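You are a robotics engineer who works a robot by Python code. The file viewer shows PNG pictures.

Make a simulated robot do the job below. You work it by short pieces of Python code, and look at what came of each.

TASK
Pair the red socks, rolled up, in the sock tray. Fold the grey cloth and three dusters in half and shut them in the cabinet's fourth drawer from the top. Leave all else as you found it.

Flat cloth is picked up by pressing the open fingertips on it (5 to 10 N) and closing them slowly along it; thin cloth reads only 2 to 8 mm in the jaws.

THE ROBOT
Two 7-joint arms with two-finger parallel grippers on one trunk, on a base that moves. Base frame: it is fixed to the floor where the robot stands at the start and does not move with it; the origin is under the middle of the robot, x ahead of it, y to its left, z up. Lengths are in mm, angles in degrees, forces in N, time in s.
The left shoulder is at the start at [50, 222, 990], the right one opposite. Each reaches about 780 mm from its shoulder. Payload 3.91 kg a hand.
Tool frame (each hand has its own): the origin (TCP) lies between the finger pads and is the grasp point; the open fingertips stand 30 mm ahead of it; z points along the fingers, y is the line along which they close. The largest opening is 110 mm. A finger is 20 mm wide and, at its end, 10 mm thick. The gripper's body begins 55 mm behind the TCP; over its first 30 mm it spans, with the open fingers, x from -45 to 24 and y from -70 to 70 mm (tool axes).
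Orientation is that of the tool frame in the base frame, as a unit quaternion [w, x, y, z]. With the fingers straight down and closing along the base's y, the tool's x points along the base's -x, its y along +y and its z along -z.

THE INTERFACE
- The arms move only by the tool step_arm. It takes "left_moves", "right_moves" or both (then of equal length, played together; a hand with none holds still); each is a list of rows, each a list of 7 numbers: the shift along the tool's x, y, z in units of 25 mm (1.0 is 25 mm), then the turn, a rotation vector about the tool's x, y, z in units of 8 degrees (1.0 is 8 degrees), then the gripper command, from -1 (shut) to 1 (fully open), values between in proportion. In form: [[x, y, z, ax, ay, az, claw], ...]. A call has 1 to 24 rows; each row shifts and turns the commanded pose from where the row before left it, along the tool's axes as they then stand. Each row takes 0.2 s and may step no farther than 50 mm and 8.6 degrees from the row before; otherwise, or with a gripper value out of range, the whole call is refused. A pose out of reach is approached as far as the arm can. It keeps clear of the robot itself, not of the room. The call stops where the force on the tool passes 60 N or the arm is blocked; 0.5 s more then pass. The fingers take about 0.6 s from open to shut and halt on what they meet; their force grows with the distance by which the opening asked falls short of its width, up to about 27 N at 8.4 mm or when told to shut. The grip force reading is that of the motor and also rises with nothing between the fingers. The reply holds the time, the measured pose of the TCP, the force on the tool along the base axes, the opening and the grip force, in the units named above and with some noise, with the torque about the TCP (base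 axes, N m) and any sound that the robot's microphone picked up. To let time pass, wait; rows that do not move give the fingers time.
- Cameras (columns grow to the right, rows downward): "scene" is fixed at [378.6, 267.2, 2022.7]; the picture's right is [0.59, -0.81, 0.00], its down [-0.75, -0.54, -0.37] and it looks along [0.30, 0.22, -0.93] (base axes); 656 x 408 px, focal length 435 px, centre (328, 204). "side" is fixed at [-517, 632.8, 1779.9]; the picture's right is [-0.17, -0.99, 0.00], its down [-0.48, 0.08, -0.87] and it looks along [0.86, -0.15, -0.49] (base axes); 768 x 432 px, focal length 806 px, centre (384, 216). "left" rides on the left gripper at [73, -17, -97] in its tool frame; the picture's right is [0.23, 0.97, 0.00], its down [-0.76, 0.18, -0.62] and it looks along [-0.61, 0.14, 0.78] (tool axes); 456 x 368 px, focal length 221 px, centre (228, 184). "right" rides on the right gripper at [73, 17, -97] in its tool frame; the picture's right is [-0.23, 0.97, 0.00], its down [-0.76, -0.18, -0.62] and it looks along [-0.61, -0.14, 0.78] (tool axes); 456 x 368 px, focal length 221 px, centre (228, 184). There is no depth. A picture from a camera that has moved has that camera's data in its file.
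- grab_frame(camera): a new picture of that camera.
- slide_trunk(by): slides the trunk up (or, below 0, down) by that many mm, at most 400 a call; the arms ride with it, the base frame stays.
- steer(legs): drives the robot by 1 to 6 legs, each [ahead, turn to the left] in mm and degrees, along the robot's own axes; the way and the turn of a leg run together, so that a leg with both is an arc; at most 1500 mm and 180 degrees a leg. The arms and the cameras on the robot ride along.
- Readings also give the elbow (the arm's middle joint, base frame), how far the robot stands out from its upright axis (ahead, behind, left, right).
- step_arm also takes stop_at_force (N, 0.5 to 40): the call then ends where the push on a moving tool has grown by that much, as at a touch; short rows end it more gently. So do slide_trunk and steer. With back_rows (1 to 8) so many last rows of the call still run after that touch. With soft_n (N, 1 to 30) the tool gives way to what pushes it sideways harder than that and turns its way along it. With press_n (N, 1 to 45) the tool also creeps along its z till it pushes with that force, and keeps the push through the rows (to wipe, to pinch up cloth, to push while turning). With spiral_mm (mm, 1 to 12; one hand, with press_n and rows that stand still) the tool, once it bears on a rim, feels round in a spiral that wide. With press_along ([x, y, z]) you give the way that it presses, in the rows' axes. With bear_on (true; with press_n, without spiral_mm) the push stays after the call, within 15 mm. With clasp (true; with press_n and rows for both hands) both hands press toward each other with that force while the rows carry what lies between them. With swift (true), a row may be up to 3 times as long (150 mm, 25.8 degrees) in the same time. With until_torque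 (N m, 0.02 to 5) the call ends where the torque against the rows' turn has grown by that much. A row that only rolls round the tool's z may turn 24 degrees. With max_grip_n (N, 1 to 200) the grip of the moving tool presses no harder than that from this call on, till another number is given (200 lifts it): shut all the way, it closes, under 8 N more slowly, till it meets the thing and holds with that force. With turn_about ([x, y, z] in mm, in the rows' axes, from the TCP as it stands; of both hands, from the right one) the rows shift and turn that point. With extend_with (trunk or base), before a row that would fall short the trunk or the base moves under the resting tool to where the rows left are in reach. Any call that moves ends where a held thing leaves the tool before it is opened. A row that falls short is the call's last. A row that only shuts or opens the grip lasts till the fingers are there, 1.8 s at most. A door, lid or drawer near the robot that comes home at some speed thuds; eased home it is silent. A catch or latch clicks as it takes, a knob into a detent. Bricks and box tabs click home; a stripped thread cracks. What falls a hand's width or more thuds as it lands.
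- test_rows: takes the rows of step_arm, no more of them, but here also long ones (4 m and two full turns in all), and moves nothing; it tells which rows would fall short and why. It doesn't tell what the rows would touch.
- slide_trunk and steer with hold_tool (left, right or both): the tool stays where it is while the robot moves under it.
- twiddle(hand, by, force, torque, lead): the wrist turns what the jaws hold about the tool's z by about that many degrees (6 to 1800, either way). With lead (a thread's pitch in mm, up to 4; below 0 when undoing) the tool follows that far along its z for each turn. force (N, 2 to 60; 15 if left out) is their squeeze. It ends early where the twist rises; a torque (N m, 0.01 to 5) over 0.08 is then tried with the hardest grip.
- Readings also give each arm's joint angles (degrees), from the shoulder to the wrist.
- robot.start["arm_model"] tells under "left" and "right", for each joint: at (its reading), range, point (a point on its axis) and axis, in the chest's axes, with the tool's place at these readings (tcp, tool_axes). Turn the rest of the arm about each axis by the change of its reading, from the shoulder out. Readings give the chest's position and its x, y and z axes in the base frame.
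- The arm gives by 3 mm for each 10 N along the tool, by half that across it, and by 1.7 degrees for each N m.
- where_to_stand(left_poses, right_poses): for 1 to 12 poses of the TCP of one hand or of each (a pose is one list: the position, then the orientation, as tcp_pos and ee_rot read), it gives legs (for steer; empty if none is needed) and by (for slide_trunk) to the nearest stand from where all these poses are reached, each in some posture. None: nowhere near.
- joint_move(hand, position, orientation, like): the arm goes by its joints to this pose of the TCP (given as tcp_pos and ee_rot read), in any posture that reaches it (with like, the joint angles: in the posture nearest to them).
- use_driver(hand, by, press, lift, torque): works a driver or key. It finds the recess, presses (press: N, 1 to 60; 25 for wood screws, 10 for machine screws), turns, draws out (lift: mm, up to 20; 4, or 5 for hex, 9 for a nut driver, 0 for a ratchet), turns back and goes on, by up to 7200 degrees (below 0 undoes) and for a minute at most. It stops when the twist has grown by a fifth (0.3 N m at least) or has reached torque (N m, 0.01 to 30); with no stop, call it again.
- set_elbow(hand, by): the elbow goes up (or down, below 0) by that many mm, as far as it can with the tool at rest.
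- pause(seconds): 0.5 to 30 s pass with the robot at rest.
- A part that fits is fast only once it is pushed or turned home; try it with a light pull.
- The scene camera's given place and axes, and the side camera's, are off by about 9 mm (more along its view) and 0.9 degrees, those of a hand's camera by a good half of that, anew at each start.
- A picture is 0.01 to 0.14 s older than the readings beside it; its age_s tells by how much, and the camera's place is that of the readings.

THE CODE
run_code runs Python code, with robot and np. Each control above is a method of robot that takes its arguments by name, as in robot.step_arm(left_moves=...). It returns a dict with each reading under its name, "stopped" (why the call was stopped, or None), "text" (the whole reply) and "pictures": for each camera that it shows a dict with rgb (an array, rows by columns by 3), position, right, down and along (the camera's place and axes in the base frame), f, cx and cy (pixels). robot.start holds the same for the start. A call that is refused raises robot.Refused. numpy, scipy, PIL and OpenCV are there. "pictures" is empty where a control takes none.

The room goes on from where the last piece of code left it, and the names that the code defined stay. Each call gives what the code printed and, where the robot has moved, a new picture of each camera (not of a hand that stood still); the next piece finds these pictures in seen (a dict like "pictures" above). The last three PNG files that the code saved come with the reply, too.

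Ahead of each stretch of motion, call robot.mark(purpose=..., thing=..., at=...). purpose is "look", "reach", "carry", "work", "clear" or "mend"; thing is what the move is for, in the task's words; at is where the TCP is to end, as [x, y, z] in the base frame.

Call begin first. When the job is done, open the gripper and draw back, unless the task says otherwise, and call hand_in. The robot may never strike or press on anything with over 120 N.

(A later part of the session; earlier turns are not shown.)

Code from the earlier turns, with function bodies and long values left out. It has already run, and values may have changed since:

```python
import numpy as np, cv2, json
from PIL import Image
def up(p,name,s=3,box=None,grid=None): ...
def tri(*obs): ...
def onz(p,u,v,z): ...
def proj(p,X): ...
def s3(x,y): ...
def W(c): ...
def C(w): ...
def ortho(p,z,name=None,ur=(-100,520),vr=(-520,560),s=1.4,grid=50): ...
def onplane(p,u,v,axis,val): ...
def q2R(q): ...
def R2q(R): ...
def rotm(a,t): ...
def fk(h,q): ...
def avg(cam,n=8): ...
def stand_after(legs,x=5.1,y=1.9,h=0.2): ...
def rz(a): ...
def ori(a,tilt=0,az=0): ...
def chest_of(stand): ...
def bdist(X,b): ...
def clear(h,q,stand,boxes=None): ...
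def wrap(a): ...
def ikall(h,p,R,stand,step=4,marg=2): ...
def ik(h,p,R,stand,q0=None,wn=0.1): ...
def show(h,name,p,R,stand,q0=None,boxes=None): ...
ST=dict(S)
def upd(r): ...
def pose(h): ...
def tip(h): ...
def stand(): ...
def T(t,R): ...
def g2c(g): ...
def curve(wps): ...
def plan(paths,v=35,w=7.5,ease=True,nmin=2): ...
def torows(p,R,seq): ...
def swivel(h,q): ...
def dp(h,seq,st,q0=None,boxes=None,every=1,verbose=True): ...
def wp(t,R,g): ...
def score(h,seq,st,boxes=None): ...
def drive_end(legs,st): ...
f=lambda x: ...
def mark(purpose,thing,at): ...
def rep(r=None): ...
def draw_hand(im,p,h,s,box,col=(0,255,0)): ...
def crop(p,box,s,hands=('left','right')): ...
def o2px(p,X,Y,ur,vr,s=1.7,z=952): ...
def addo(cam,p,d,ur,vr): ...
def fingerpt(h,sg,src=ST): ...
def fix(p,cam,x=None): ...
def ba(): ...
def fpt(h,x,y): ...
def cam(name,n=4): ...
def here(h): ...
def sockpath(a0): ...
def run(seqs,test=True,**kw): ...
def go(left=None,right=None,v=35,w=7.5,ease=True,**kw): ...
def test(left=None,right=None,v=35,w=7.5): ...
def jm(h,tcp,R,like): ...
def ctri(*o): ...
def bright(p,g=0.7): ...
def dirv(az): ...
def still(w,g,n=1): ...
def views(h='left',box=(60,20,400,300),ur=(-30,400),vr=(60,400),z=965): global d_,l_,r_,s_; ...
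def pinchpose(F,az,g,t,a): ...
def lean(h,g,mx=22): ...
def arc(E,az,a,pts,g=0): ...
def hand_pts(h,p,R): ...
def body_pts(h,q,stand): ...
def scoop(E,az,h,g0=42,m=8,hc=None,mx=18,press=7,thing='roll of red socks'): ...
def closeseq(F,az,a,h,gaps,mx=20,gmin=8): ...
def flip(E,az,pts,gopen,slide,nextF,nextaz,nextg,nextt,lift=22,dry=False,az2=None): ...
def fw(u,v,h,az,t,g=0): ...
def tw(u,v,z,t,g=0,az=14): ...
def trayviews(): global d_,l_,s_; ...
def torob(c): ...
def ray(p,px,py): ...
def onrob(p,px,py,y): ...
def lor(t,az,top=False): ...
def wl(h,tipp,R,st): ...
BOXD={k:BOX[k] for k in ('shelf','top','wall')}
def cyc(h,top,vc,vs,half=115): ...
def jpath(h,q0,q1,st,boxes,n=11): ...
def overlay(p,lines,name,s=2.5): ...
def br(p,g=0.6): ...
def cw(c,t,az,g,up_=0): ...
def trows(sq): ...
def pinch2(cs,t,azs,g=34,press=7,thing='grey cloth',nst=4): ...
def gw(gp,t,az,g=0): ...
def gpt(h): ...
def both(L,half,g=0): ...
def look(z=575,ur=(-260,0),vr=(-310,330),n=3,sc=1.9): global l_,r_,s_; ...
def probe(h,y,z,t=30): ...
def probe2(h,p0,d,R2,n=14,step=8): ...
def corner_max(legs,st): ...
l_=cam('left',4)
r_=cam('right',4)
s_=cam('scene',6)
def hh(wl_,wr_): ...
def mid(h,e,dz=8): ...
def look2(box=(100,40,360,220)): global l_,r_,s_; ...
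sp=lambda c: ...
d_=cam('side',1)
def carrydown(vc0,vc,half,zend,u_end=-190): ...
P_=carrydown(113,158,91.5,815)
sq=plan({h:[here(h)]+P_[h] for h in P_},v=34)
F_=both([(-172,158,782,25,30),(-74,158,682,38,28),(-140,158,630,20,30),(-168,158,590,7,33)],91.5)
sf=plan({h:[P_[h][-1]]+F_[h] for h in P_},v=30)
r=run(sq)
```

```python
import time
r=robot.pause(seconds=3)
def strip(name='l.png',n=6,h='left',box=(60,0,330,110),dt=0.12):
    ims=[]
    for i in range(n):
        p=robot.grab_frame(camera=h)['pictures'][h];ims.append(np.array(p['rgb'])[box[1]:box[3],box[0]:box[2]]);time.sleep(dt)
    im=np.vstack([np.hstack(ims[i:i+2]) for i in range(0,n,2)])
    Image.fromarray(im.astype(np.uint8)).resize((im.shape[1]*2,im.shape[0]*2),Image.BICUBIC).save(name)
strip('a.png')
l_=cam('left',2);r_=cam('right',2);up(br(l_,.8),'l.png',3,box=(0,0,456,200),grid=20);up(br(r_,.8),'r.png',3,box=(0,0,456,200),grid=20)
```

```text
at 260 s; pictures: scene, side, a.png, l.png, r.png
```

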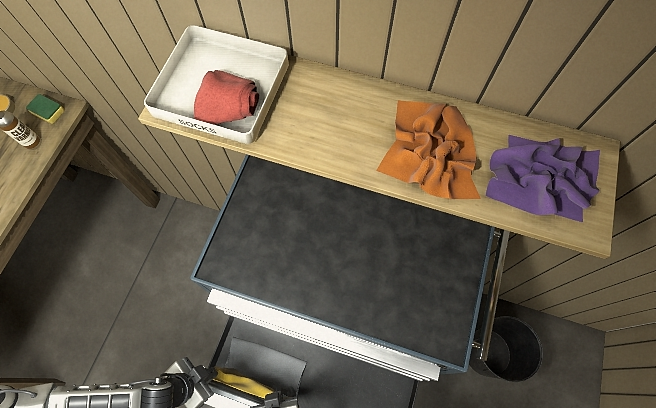

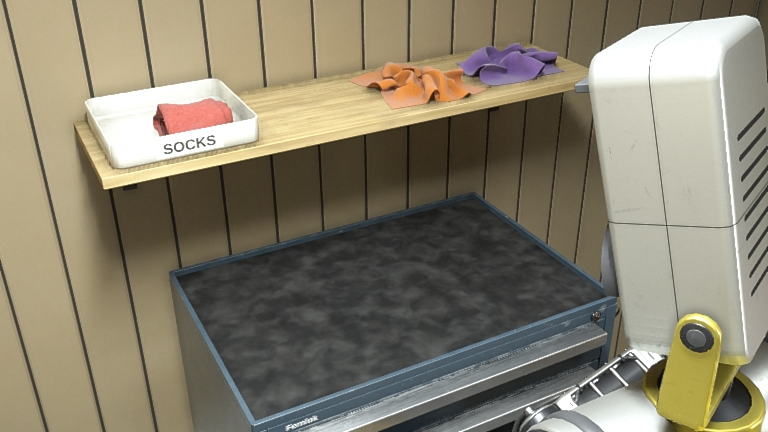

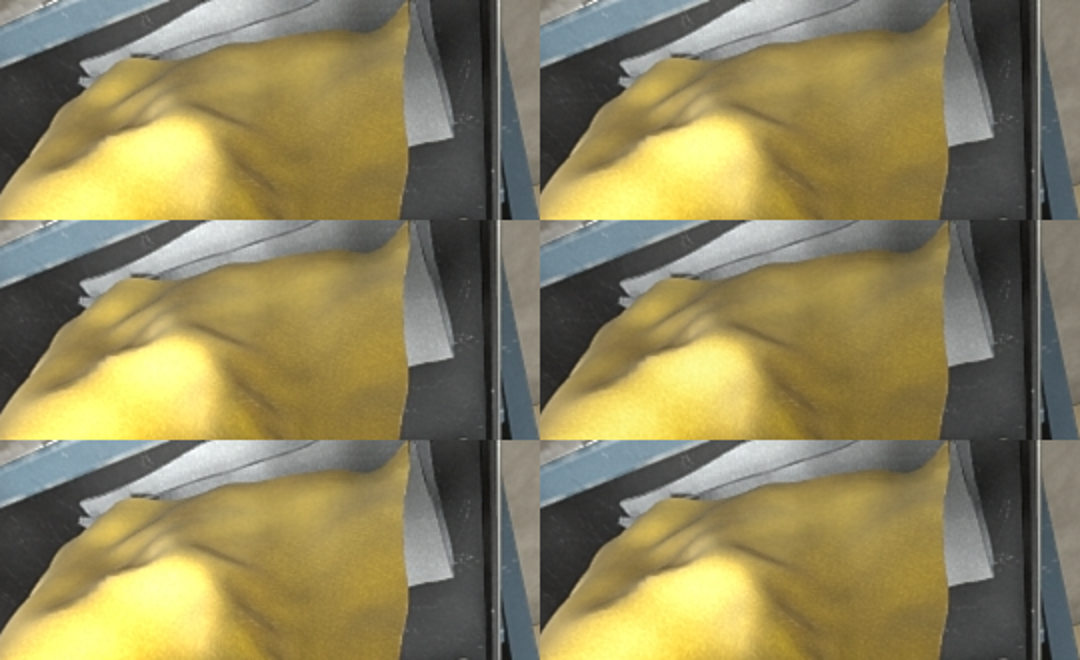

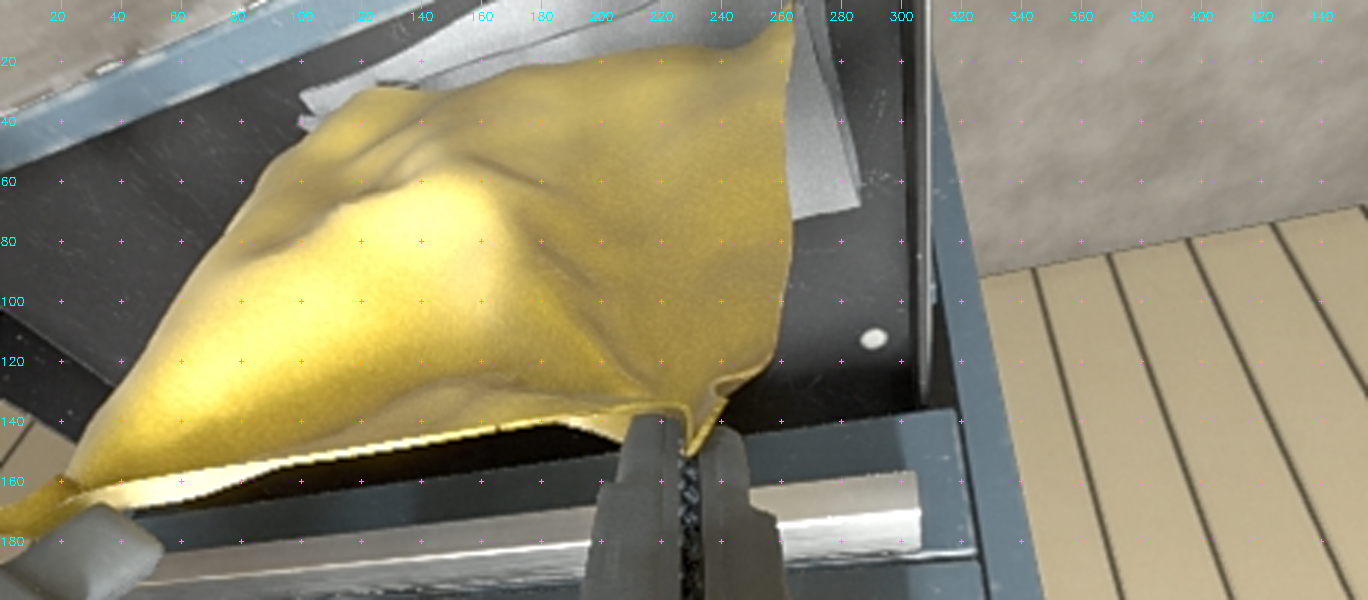

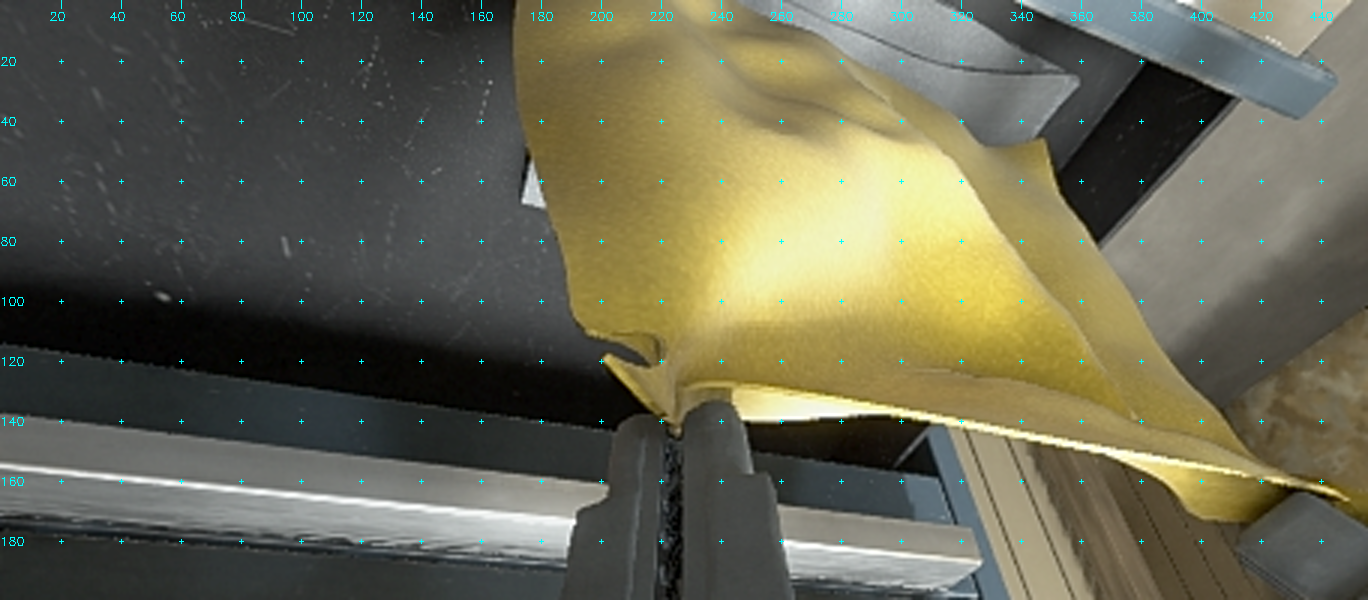

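```python
l_=cam('left',6);r_=cam('right',6)
print(ctri((l_,263.5,0),(r_,347.5,46)))
for z in (578,590,600,610):
    print(z,[C(onz(l_,*x,z)).round().astype(int).tolist()[:2] for x in [(263.5,0),(245,16),(225,16),(170,24),(140,30),(122,29),(100,45),(88,53)]],[C(onz(r_,*x,z)).round().astype(int).tolist()[:2] for x in [(347.5,46),(328,47),(300,28),(270,10)]])
print('grey corners',C(onz(l_,100,30,573)).round(),C(onz(l_,99.5,39,578)).round(),C(onz(r_,359,24,573)).round(),C(onz(r_,354,24,578)).round())
up(br(l_,.8),'l.png',9,box=(70,0,200,80),grid=10);up(br(r_,.8),'r.png',7,box=(220,0,400,90),grid=10)
```

```text
(array([-178.,  267.,  598.]), [0.5, 0.5])
578 [[-172, 266], [-162, 240], [-169, 215], [-180, 140], [-185, 94], [-193, 70], [-184, 21], [-180, -8]] [[-171, 282], [-162, 254], [-173, 199], [-180, 149]]
590 [[-176, 266], [-166, 242], [-173, 218], [-184, 145], [-189, 101], [-197, 78], [-188, 31], [-184, 3]] [[-175, 273], [-167, 246], [-177, 193], [-184, 145]]
600 [[-180, 267], [-170, 243], [-177, 220], [-188, 150], [-192, 107], [-200, 85], [-191, 39], [-187, 12]] [[-179, 265], [-170, 239], [-180, 187], [-187, 141]]
610 [[-184, 268], [-174, 245], [-181, 222], [-191, 154], [-195, 113], [-203, 91], [-195, 47], [-191, 21]] [[-182, 258], [-174, 232], [-184, 182], [-190, 138]]
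grey corners [-199.   34.  573.] [-191.   27.  578.] [-198.  280.  573.] [-197.  269.  578.]
at 260 s; pictures: l.png, r.png
```

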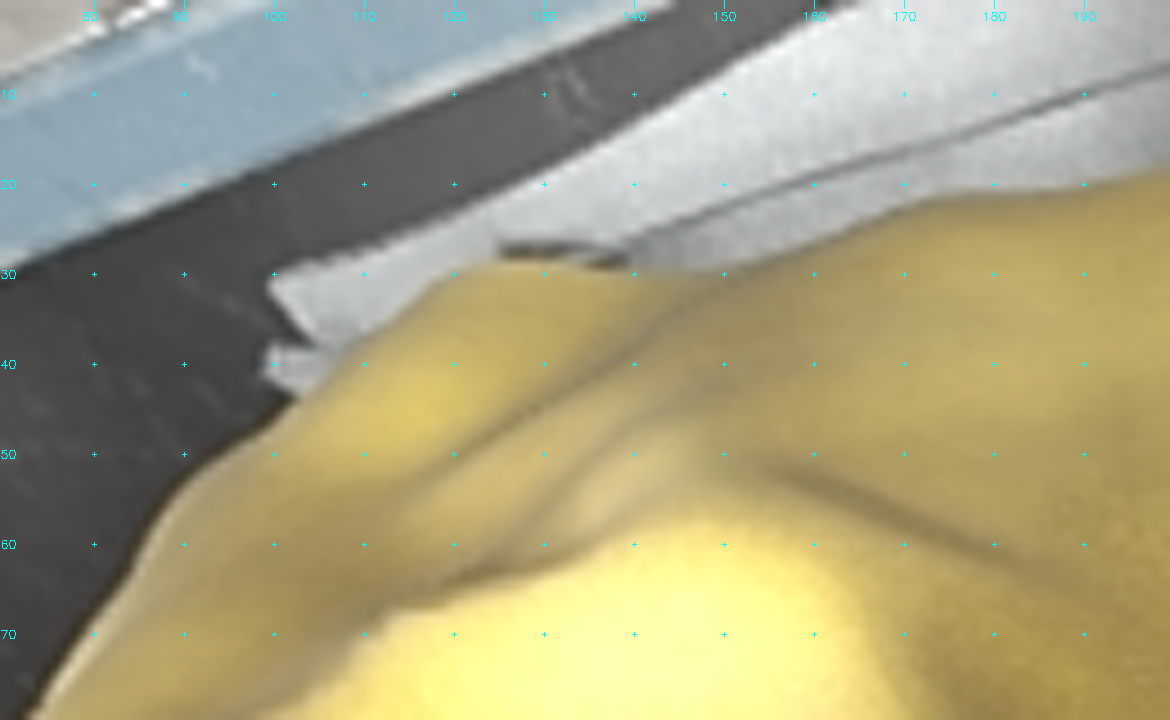

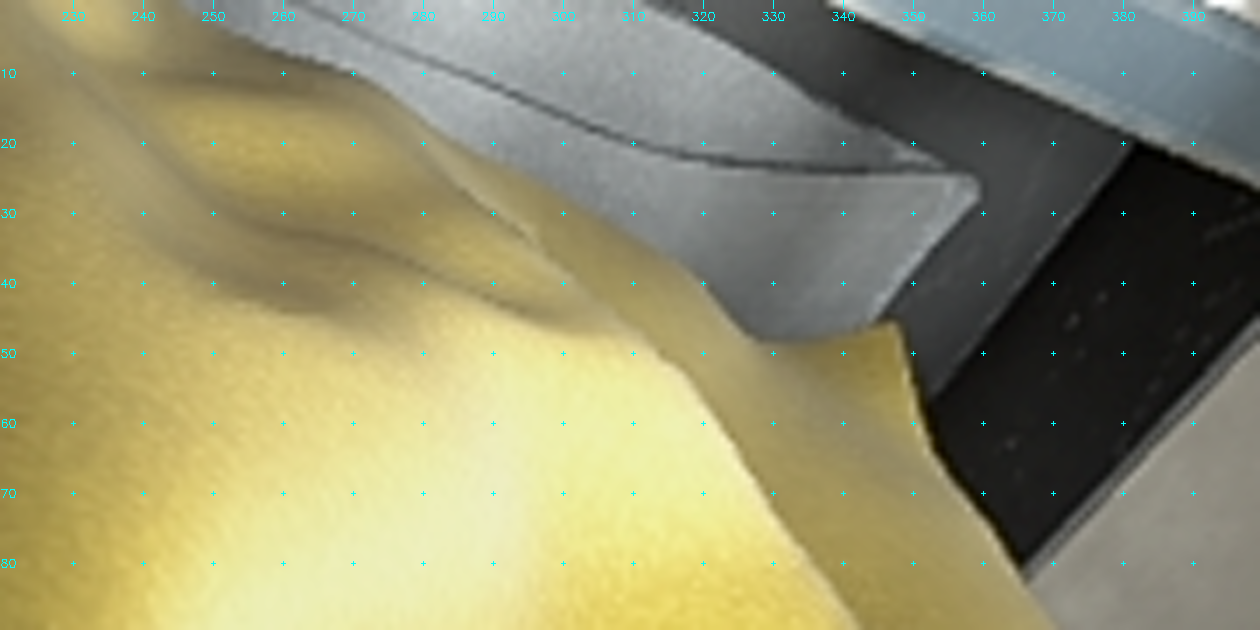

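```python
mark('work','yellow duster',(-160,158,615))
r=go(**both([(-182,159,796,23,30),(-150,159,768,27,30),(-70,159,688,39,27)],91.5),v=20)
look(z=580);ortho(br(s_,.8),580,'o.png',(-250,-20),(-20,330),3.3,grid=20)
```

```text
stopped: None | t 262.6 | sound None
["left joints allow a turn about the tool's z of: [310.0, -210.0]", "right joints allow a turn about the tool's z of: [160.0, -300.0]"]
l tip [-64.3, 247.7, 692.4] z [0.56, -0.28, -0.78] y [0.45, 0.89, 0.0] F [-1.2, -0.9, 3.2] gap 2.4 27.3 q [32, 40, -80, 80, 13, -24, 50] el [-352, 475, 1034]
r tip [-64.4, 70.6, 692.6] z [0.55, 0.29, -0.78] y [-0.46, 0.89, 0.0] F [1.9, 3.2, 2.0] gap 2.0 27.2 q [45, 17, -101, 72, 5, -37, 76] el [-277, -213, 1028]
stand [-532.4, 76.5, 0.4, 1235.8]
at 263 s; pictures: scene, right, left, side, l.png, r.png, o.png
```

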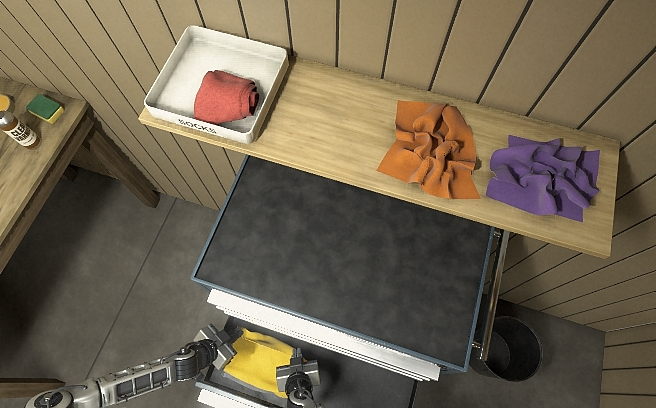

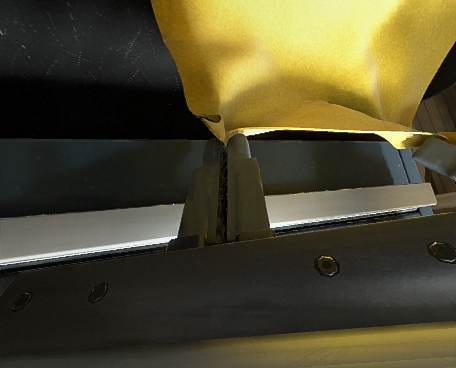

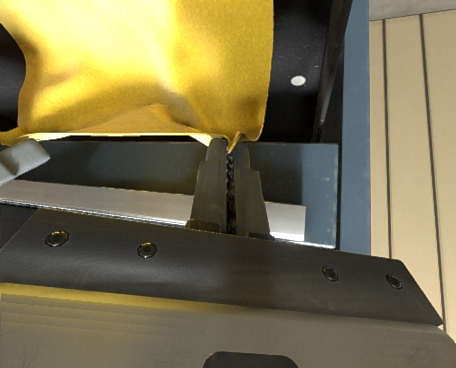

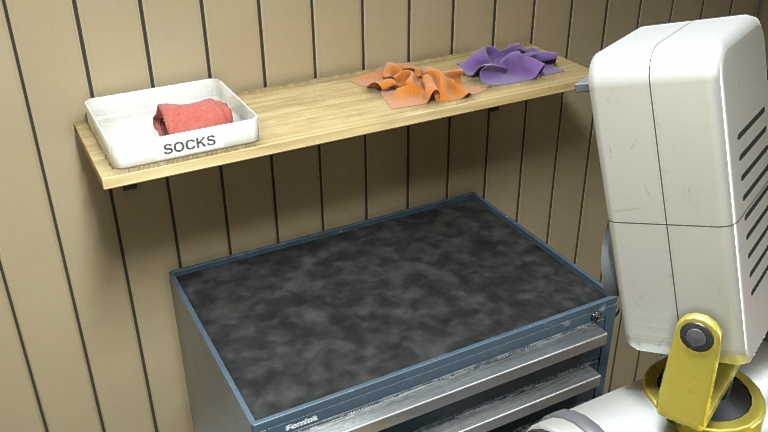

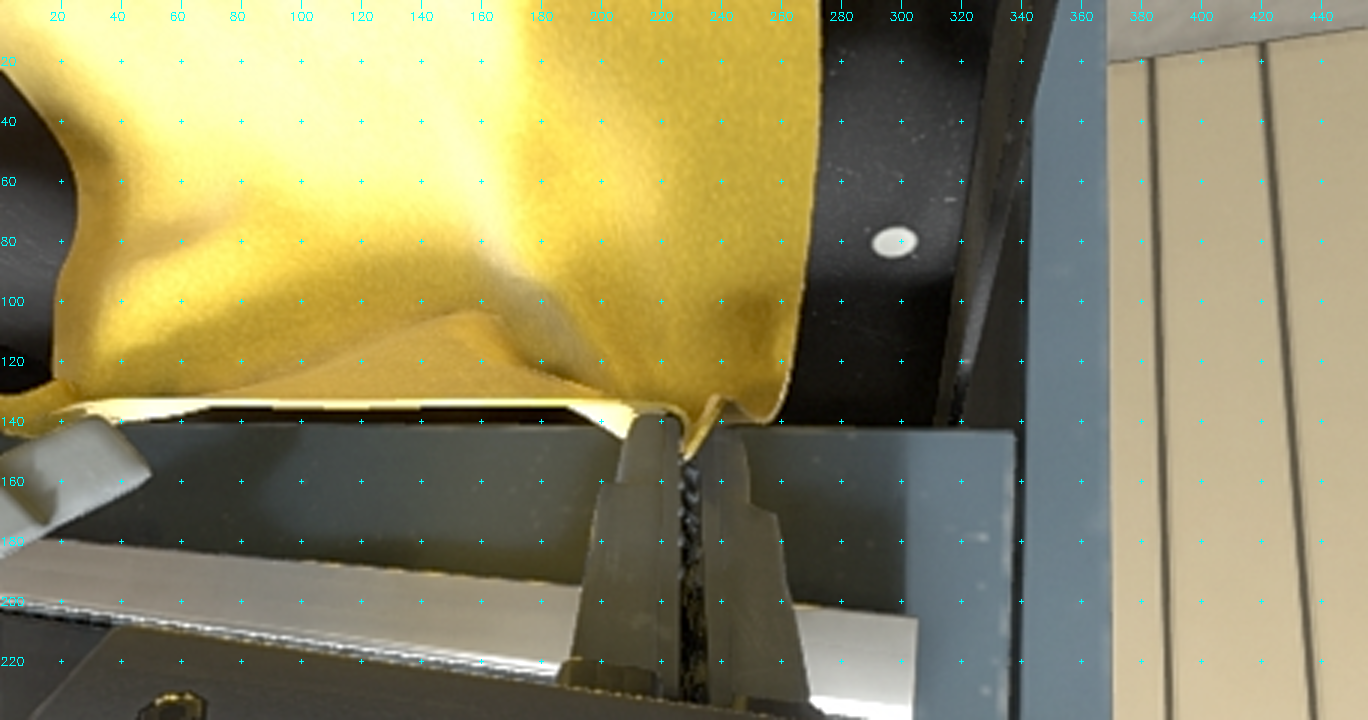

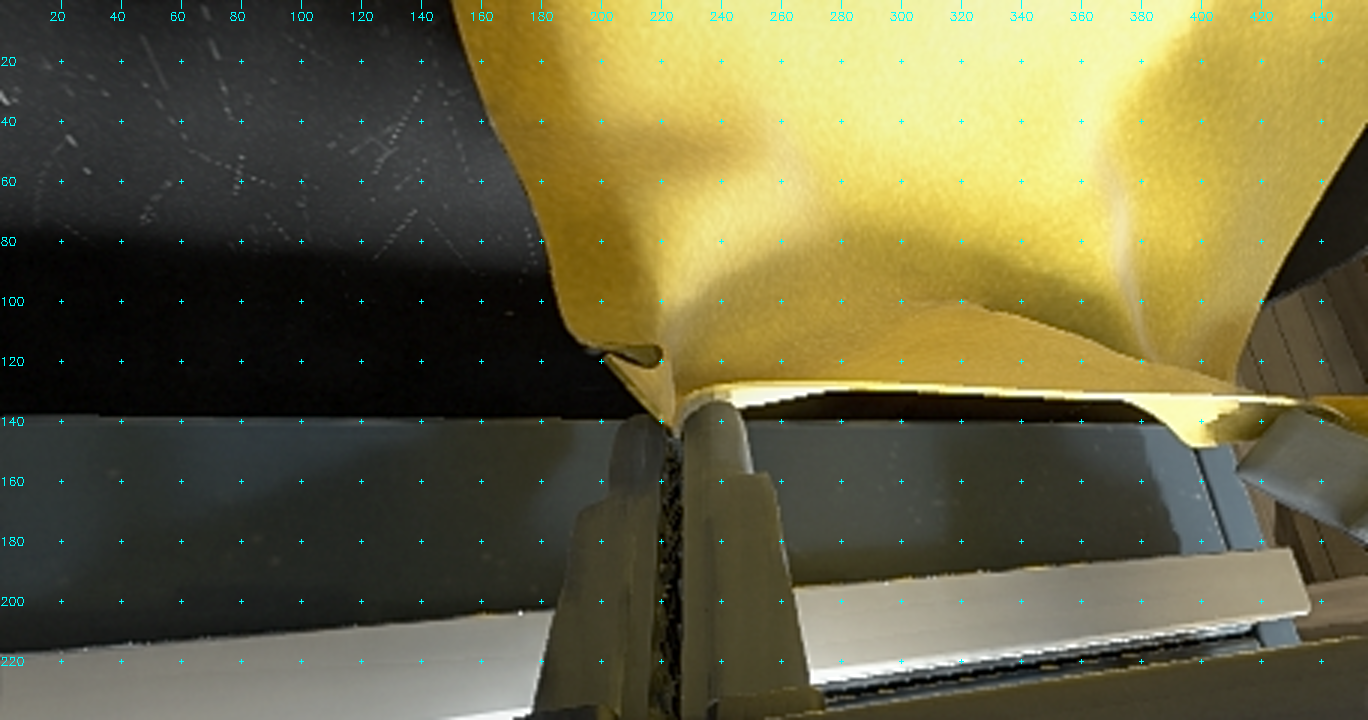

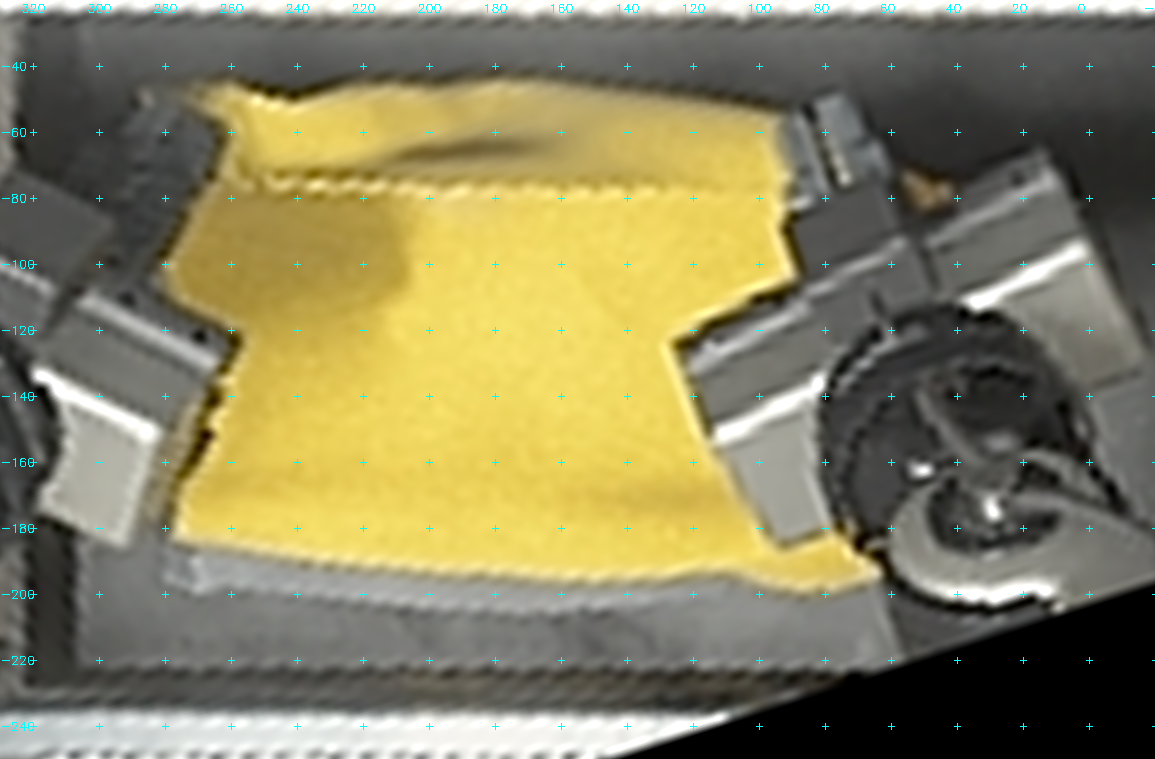

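```python
r=go(**both([(-112,159,662,29,29),(-156,159,622,14,30)],91.5),v=18)
look(z=580)
```

```text
stopped: None | t 264.7 | sound None
["left joints allow a turn about the tool's z of: [260.0, -200.0]", "right joints allow a turn about the tool's z of: [160.0, -250.0]"]
l tip [-149.5, 246.3, 624.3] z [0.21, -0.12, -0.97] y [0.5, 0.87, 0.0] F [-0.2, -1.1, 2.6] gap 2.4 27.2 q [39, 33, -95, 74, 39, -38, 35] el [-323, 445, 1031]
r tip [-148.7, 71.9, 623.5] z [0.22, 0.12, -0.97] y [-0.49, 0.87, -0.0] F [1.3, 1.5, 2.1] gap 2.0 27.4 q [46, 7, -110, 60, 41, -42, 55] el [-271, -160, 1025]
stand [-532.4, 76.5, 0.4, 1236.2]
at 265 s; pictures: scene, right, left, side, o.png, l.png, r.png
```

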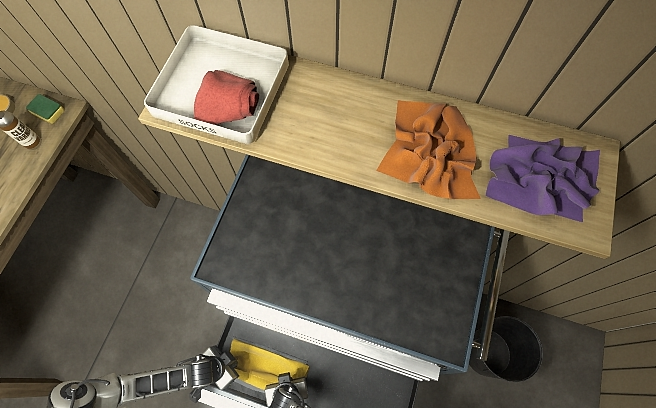

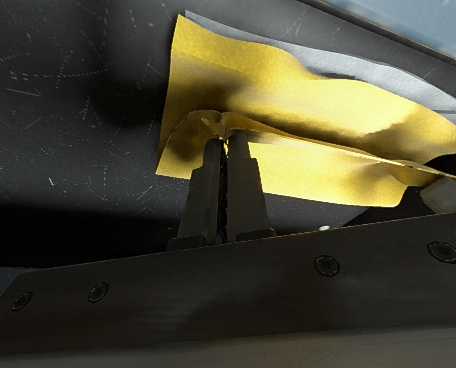

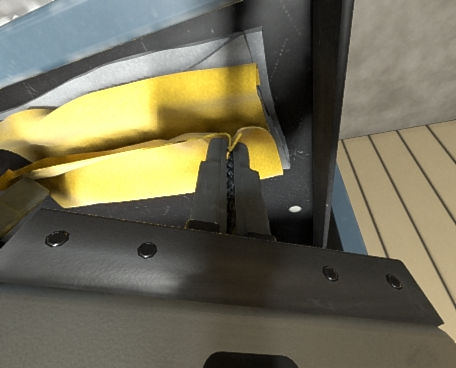

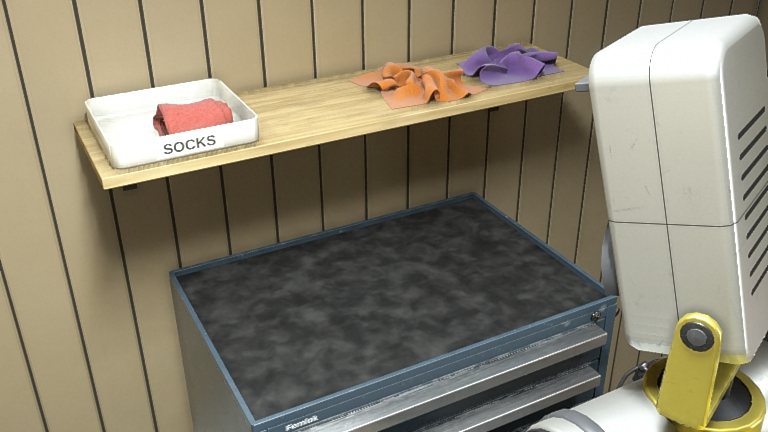

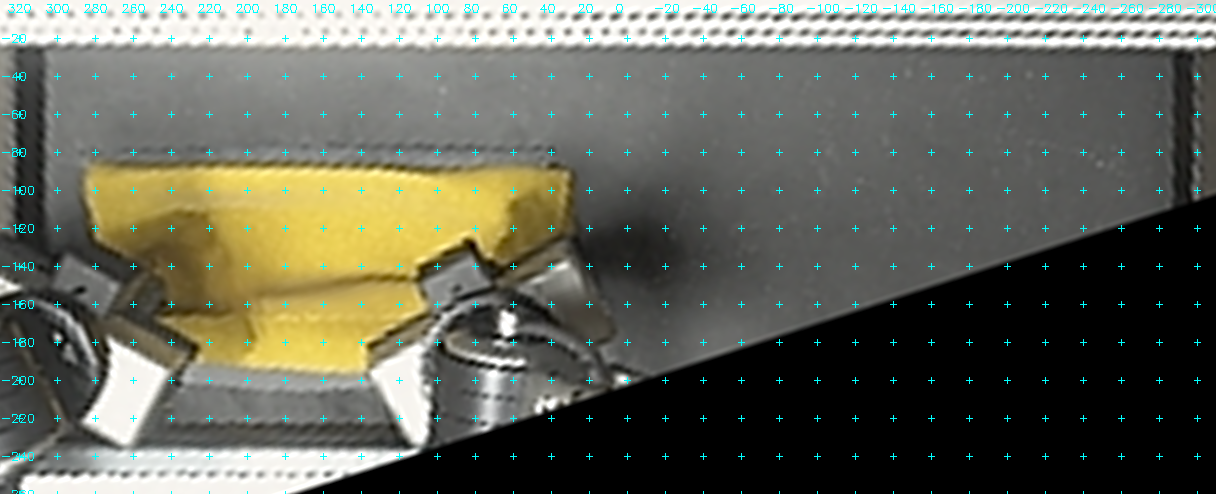

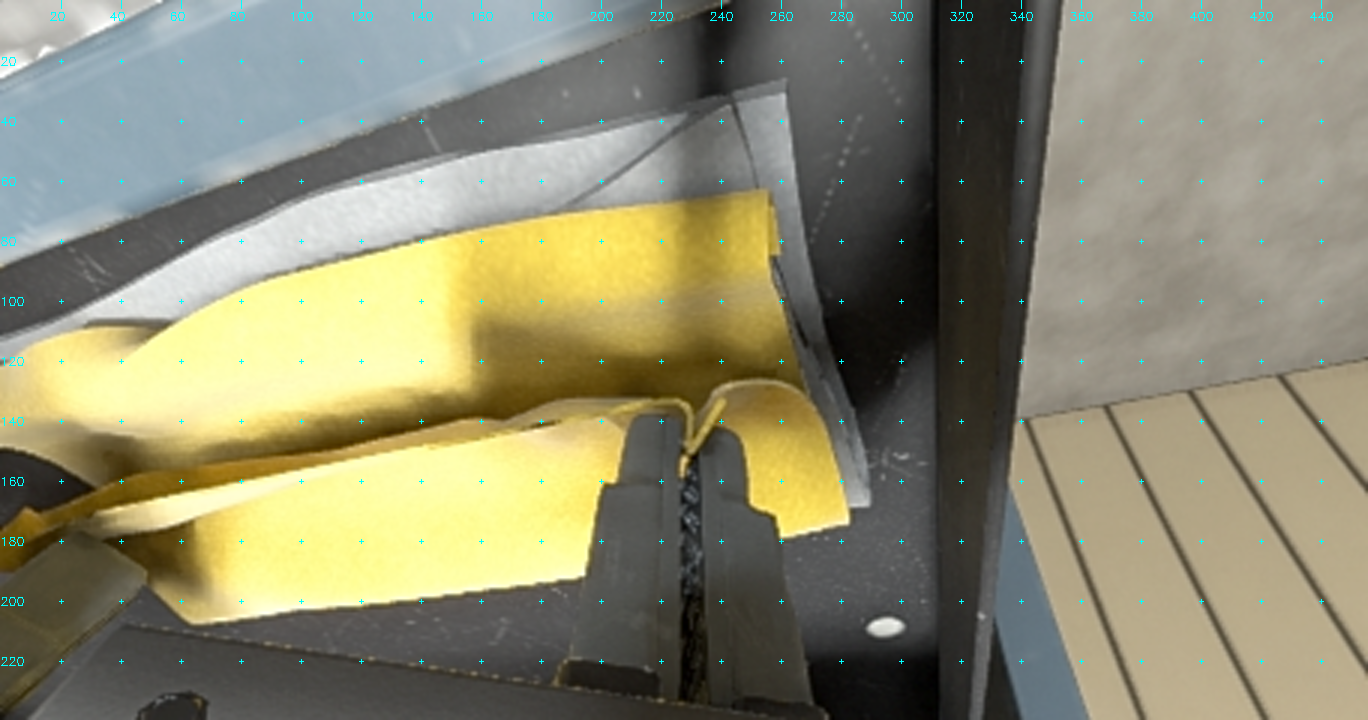

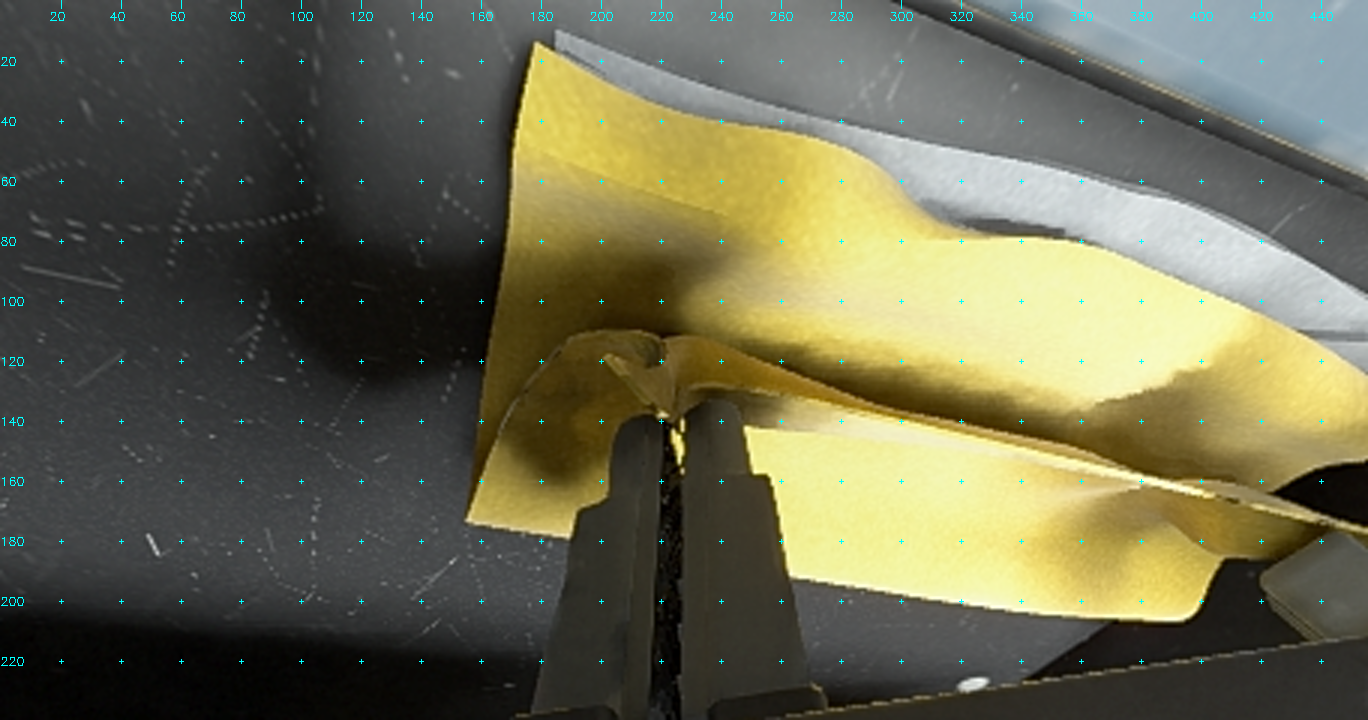

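```python
for z in (578,584,590):
    print(z,'L corner',C(onz(l_,255,63,z)).round(),'L crease',C(onz(l_,282.5,174,z)).round(),'R corner',C(onz(r_,178,14,z)).round(),'R crease',C(onz(r_,155.5,173,z)).round())
print('creaseL tri',ctri((l_,282.5,174),(r_,397,206)),'creaseR tri',ctri((l_,63,207),(r_,155.5,173)))
print('with scene',ctri((l_,282.5,174),(s_,*proj(s_,W((-88,286,580))))),ctri((r_,155.5,173),(s_,*proj(s_,W((-91,30,580))))))
print(gpt('left').round(),gpt('right').round())
ortho(br(s_,.8),580,'o.png',(-250,-20),(-20,330),3.3,grid=20)
```

```text
578 L corner [-180.  272.  578.] L crease [-64. 277. 578.] R corner [-195.   32.  578.] R crease [-63.  27. 578.]
584 L corner [-183.  272.  584.] L crease [-71. 277. 584.] R corner [-197.   33.  584.] R crease [-70.  27. 584.]
590 L corner [-186.  273.  590.] L crease [-79. 278. 590.] R corner [-199.   33.  590.] R crease [-77.  28. 590.]
creaseL tri (array([-97., 278., 604.]), [0.8, 0.8]) creaseR tri (array([-95.,  29., 604.]), [0.3, 0.3])
with scene (array([-89., 280., 599.]), [1.9, 1.9]) (array([-91.,  29., 602.]), [0.1, 0.1])
[-156.  250.  622.] [-155.   68.  622.]
at 265 s; pictures: o.png
```

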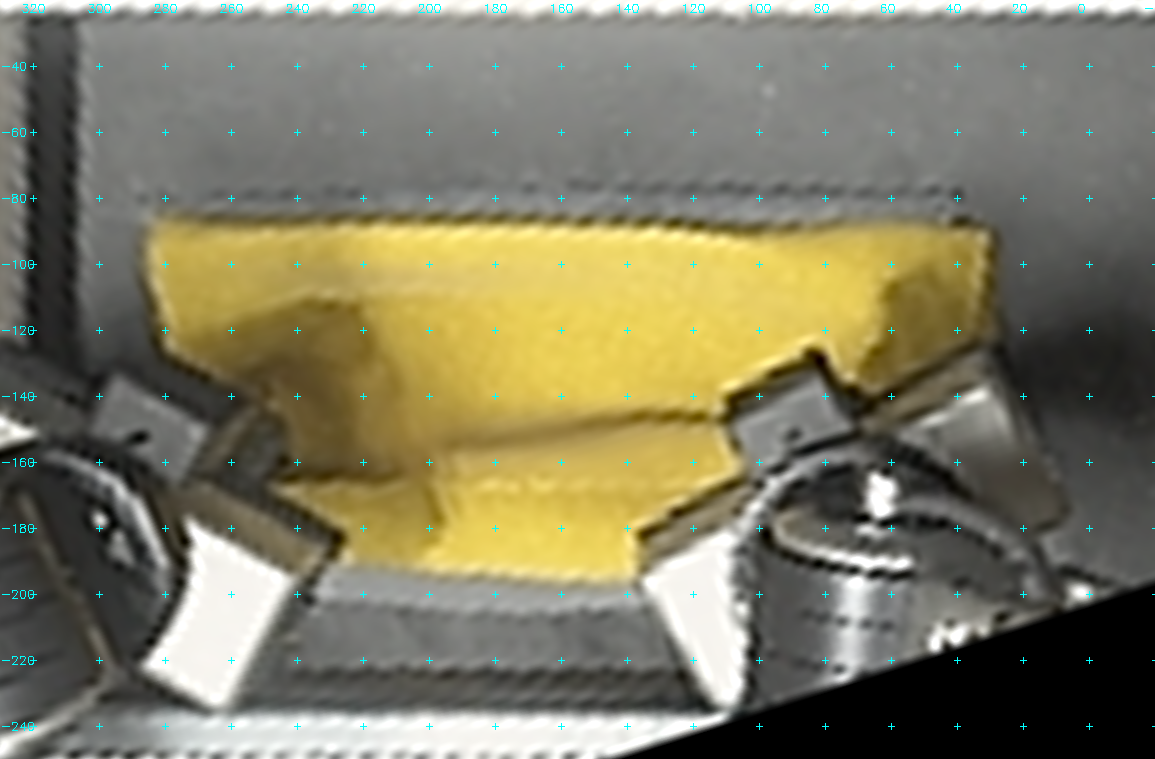

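```python
r=go(left=[gw((-163,246,606),9,-33),gw((-164,245,591),6,-34)],right=[gw((-172,64,606),9,28),gw((-176,63,591),6,28)],v=12)
look(z=582)
```

```text
stopped: None | t 265.9 | sound None
["left joints allow a turn about the tool's z of: [210.0, -200.0]", "right joints allow a turn about the tool's z of: [150.0, -220.0]"]
l tip [-156.2, 240.3, 592.0] z [0.09, -0.06, -0.99] y [0.56, 0.83, 0.0] F [-0.5, -2.4, 3.7] gap 2.4 27.5 q [40, 24, -99, 60, 52, -40, 22] el [-305, 403, 1021]
r tip [-169.4, 66.3, 591.7] z [0.09, 0.05, -0.99] y [-0.47, 0.88, -0.0] F [2.0, 2.0, 3.0] gap 2.0 26.6 q [43, 0, -111, 47, 54, -43, 44] el [-283, -128, 1013]
stand [-532.4, 76.5, 0.4, 1235.8]
at 266 s; pictures: scene, right, left, side, o.png, l.png, r.png
```

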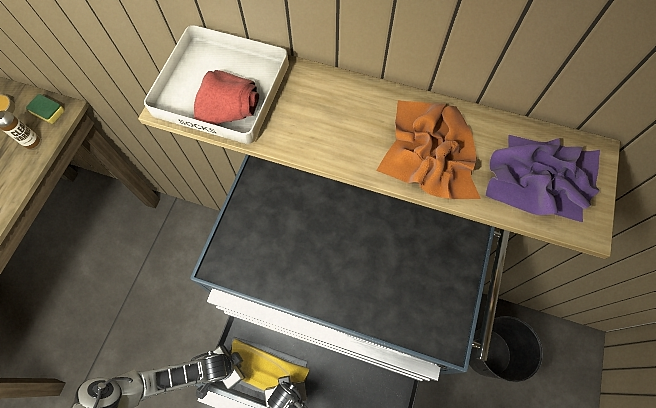

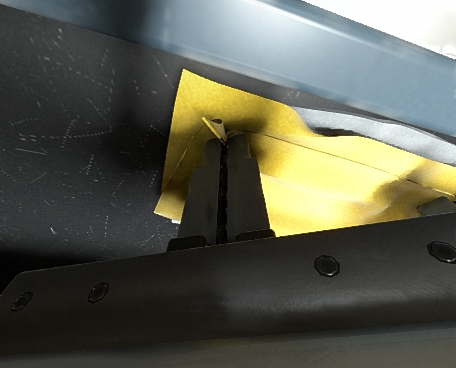

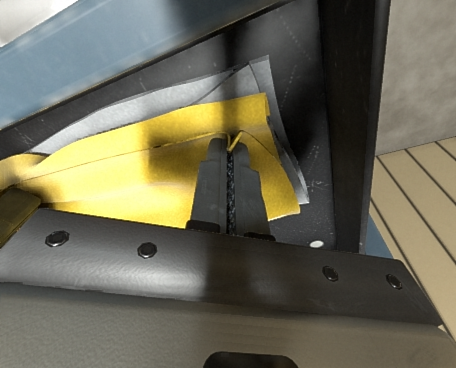

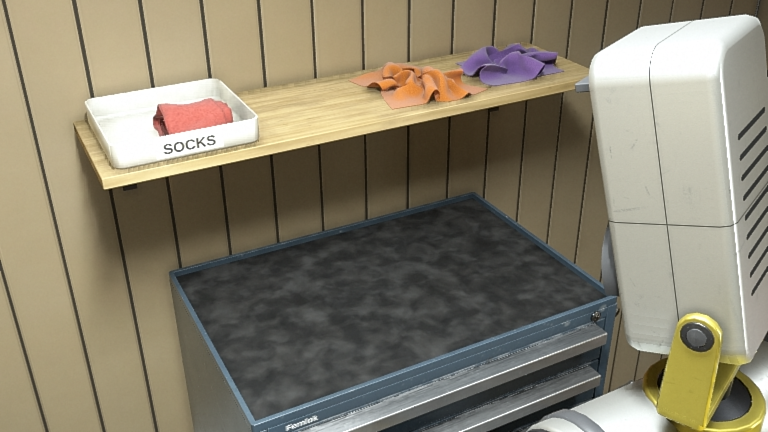

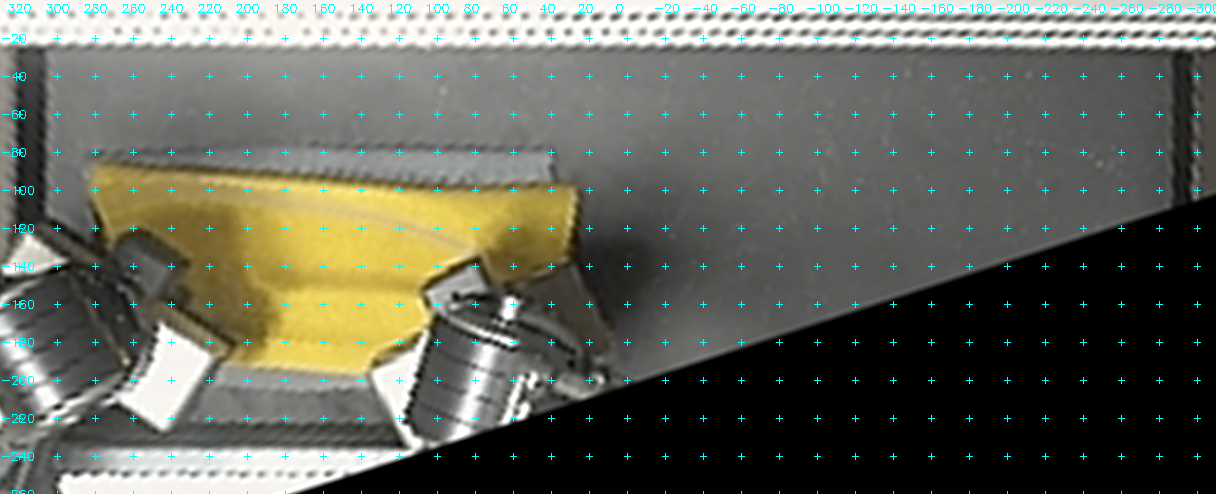

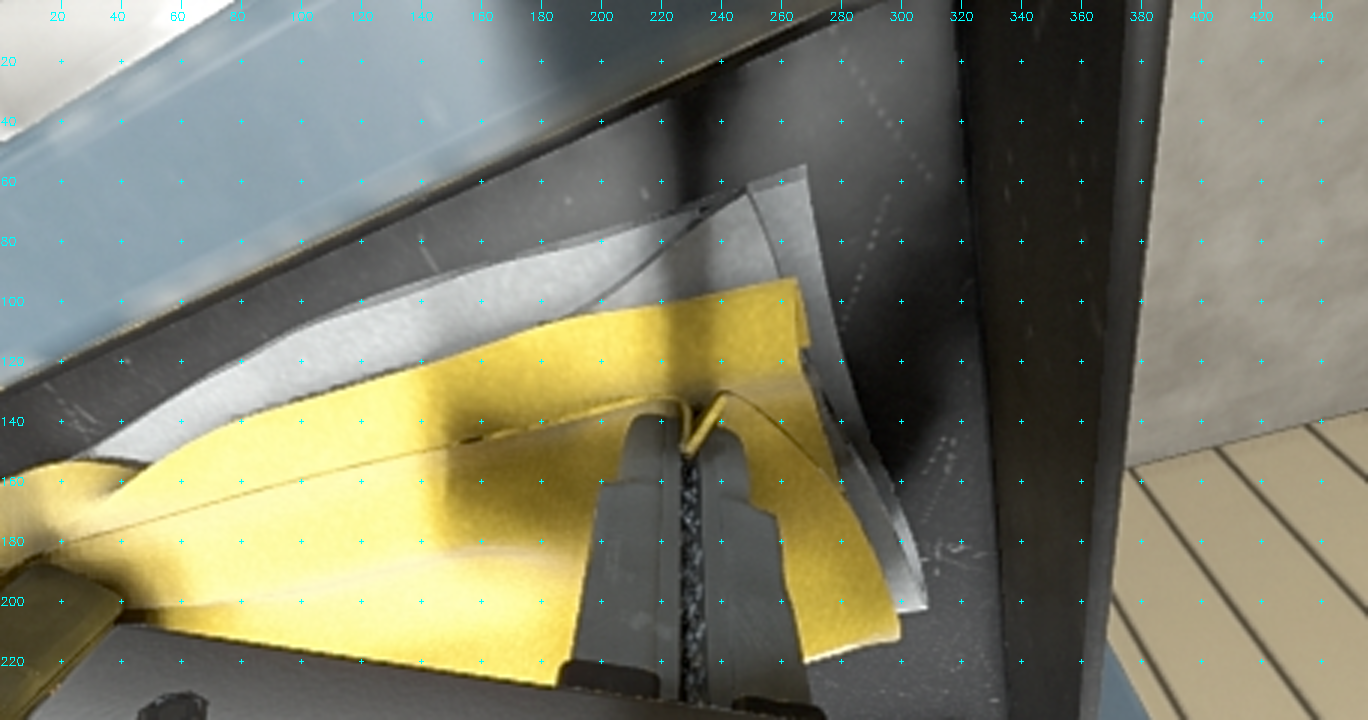

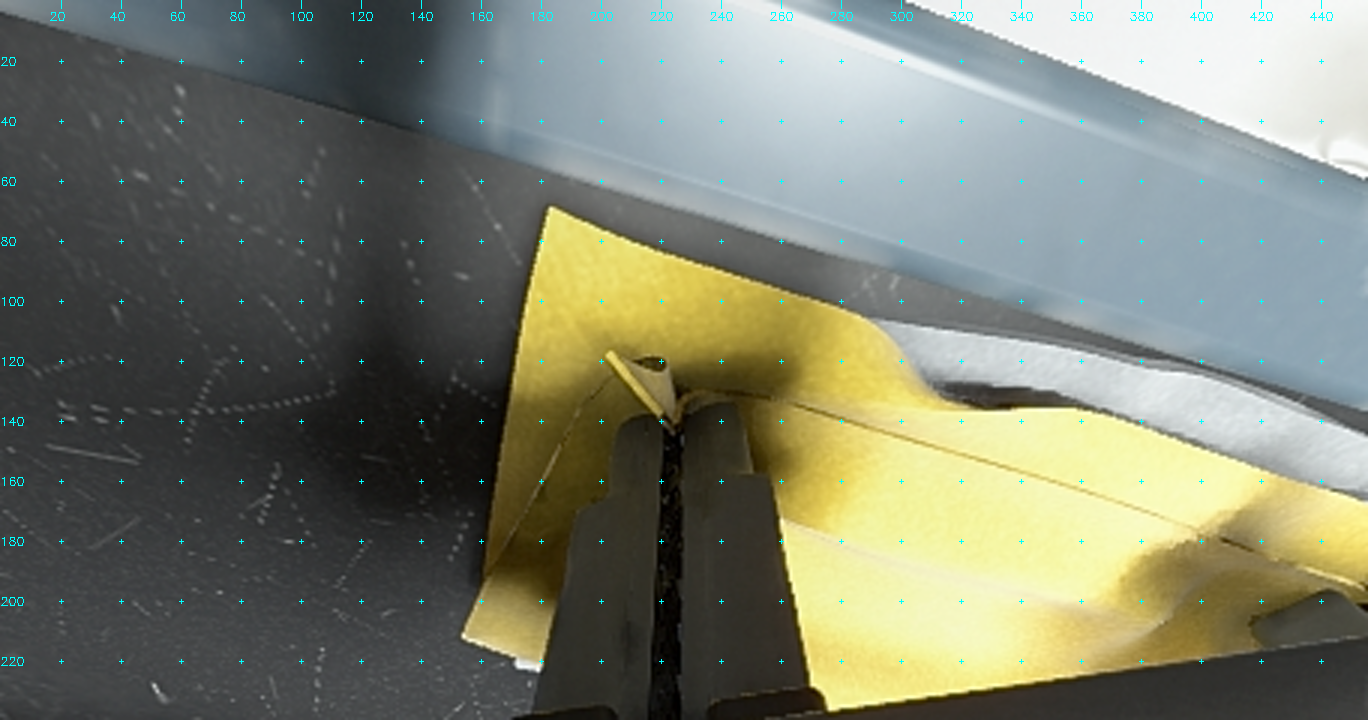

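```python
print(C(onz(l_,265,93,579)).round(),C(onz(r_,183,69,579)).round(),gpt('left').round(),gpt('right').round())
mark('clear','yellow duster',(-150,155,760))
r=run({h:still(here(h),30,1) for h in('left','right')})
r=go(**both([(-168,154,630,7,31,91),(-160,150,720,14,30,91)],91,g=32),v=34)
look(z=582)
```

```text
[-181.  273.  579.] [-204.   33.  579.] [-163.  245.  591.] [-176.   63.  591.]
stopped: None | t 266.8 | sound None
["left joints allow a turn about the tool's z of: [210.0, -200.0]", "right joints allow a turn about the tool's z of: [150.0, -220.0]"]
l tip [-156.3, 240.9, 591.5] z [0.09, -0.06, -0.99] y [0.56, 0.83, 0.0] F [-0.1, -1.0, 2.9] gap 30.3 0.0 q [40, 24, -99, 60, 52, -40, 22] el [-305, 403, 1021]
r tip [-169.3, 66.1, 591.8] z [0.09, 0.05, -0.99] y [-0.47, 0.88, -0.0] F [1.6, 0.3, 2.0] gap 30.3 0.1 q [43, 0, -111, 47, 54, -43, 44] el [-283, -128, 1013]
stand [-532.4, 76.6, 0.4, 1235.8]
stopped: None | t 268.9 | sound None
["left joints allow a turn about the tool's z of: [250.0, -190.0]", "right joints allow a turn about the tool's z of: [160.0, -260.0]"]
l tip [-153.2, 237.4, 721.9] z [0.2, -0.12, -0.97] y [0.5, 0.87, -0.01] F [-1.5, -0.4, 1.6] gap 30.3 0.1 q [47, 43, -95, 98, 41, -52, 41] el [-316, 487, 1077]
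r tip [-152.5, 62.9, 721.0] z [0.21, 0.12, -0.97] y [-0.5, 0.87, 0.0] F [1.1, 0.5, 1.0] gap 33.0 0.1 q [58, 17, -110, 87, 43, -56, 62] el [-239, -213, 1076]
stand [-532.4, 76.6, 0.4, 1236.3]
at 269 s; pictures: scene, right, left, side, o.png, l.png, r.png
```

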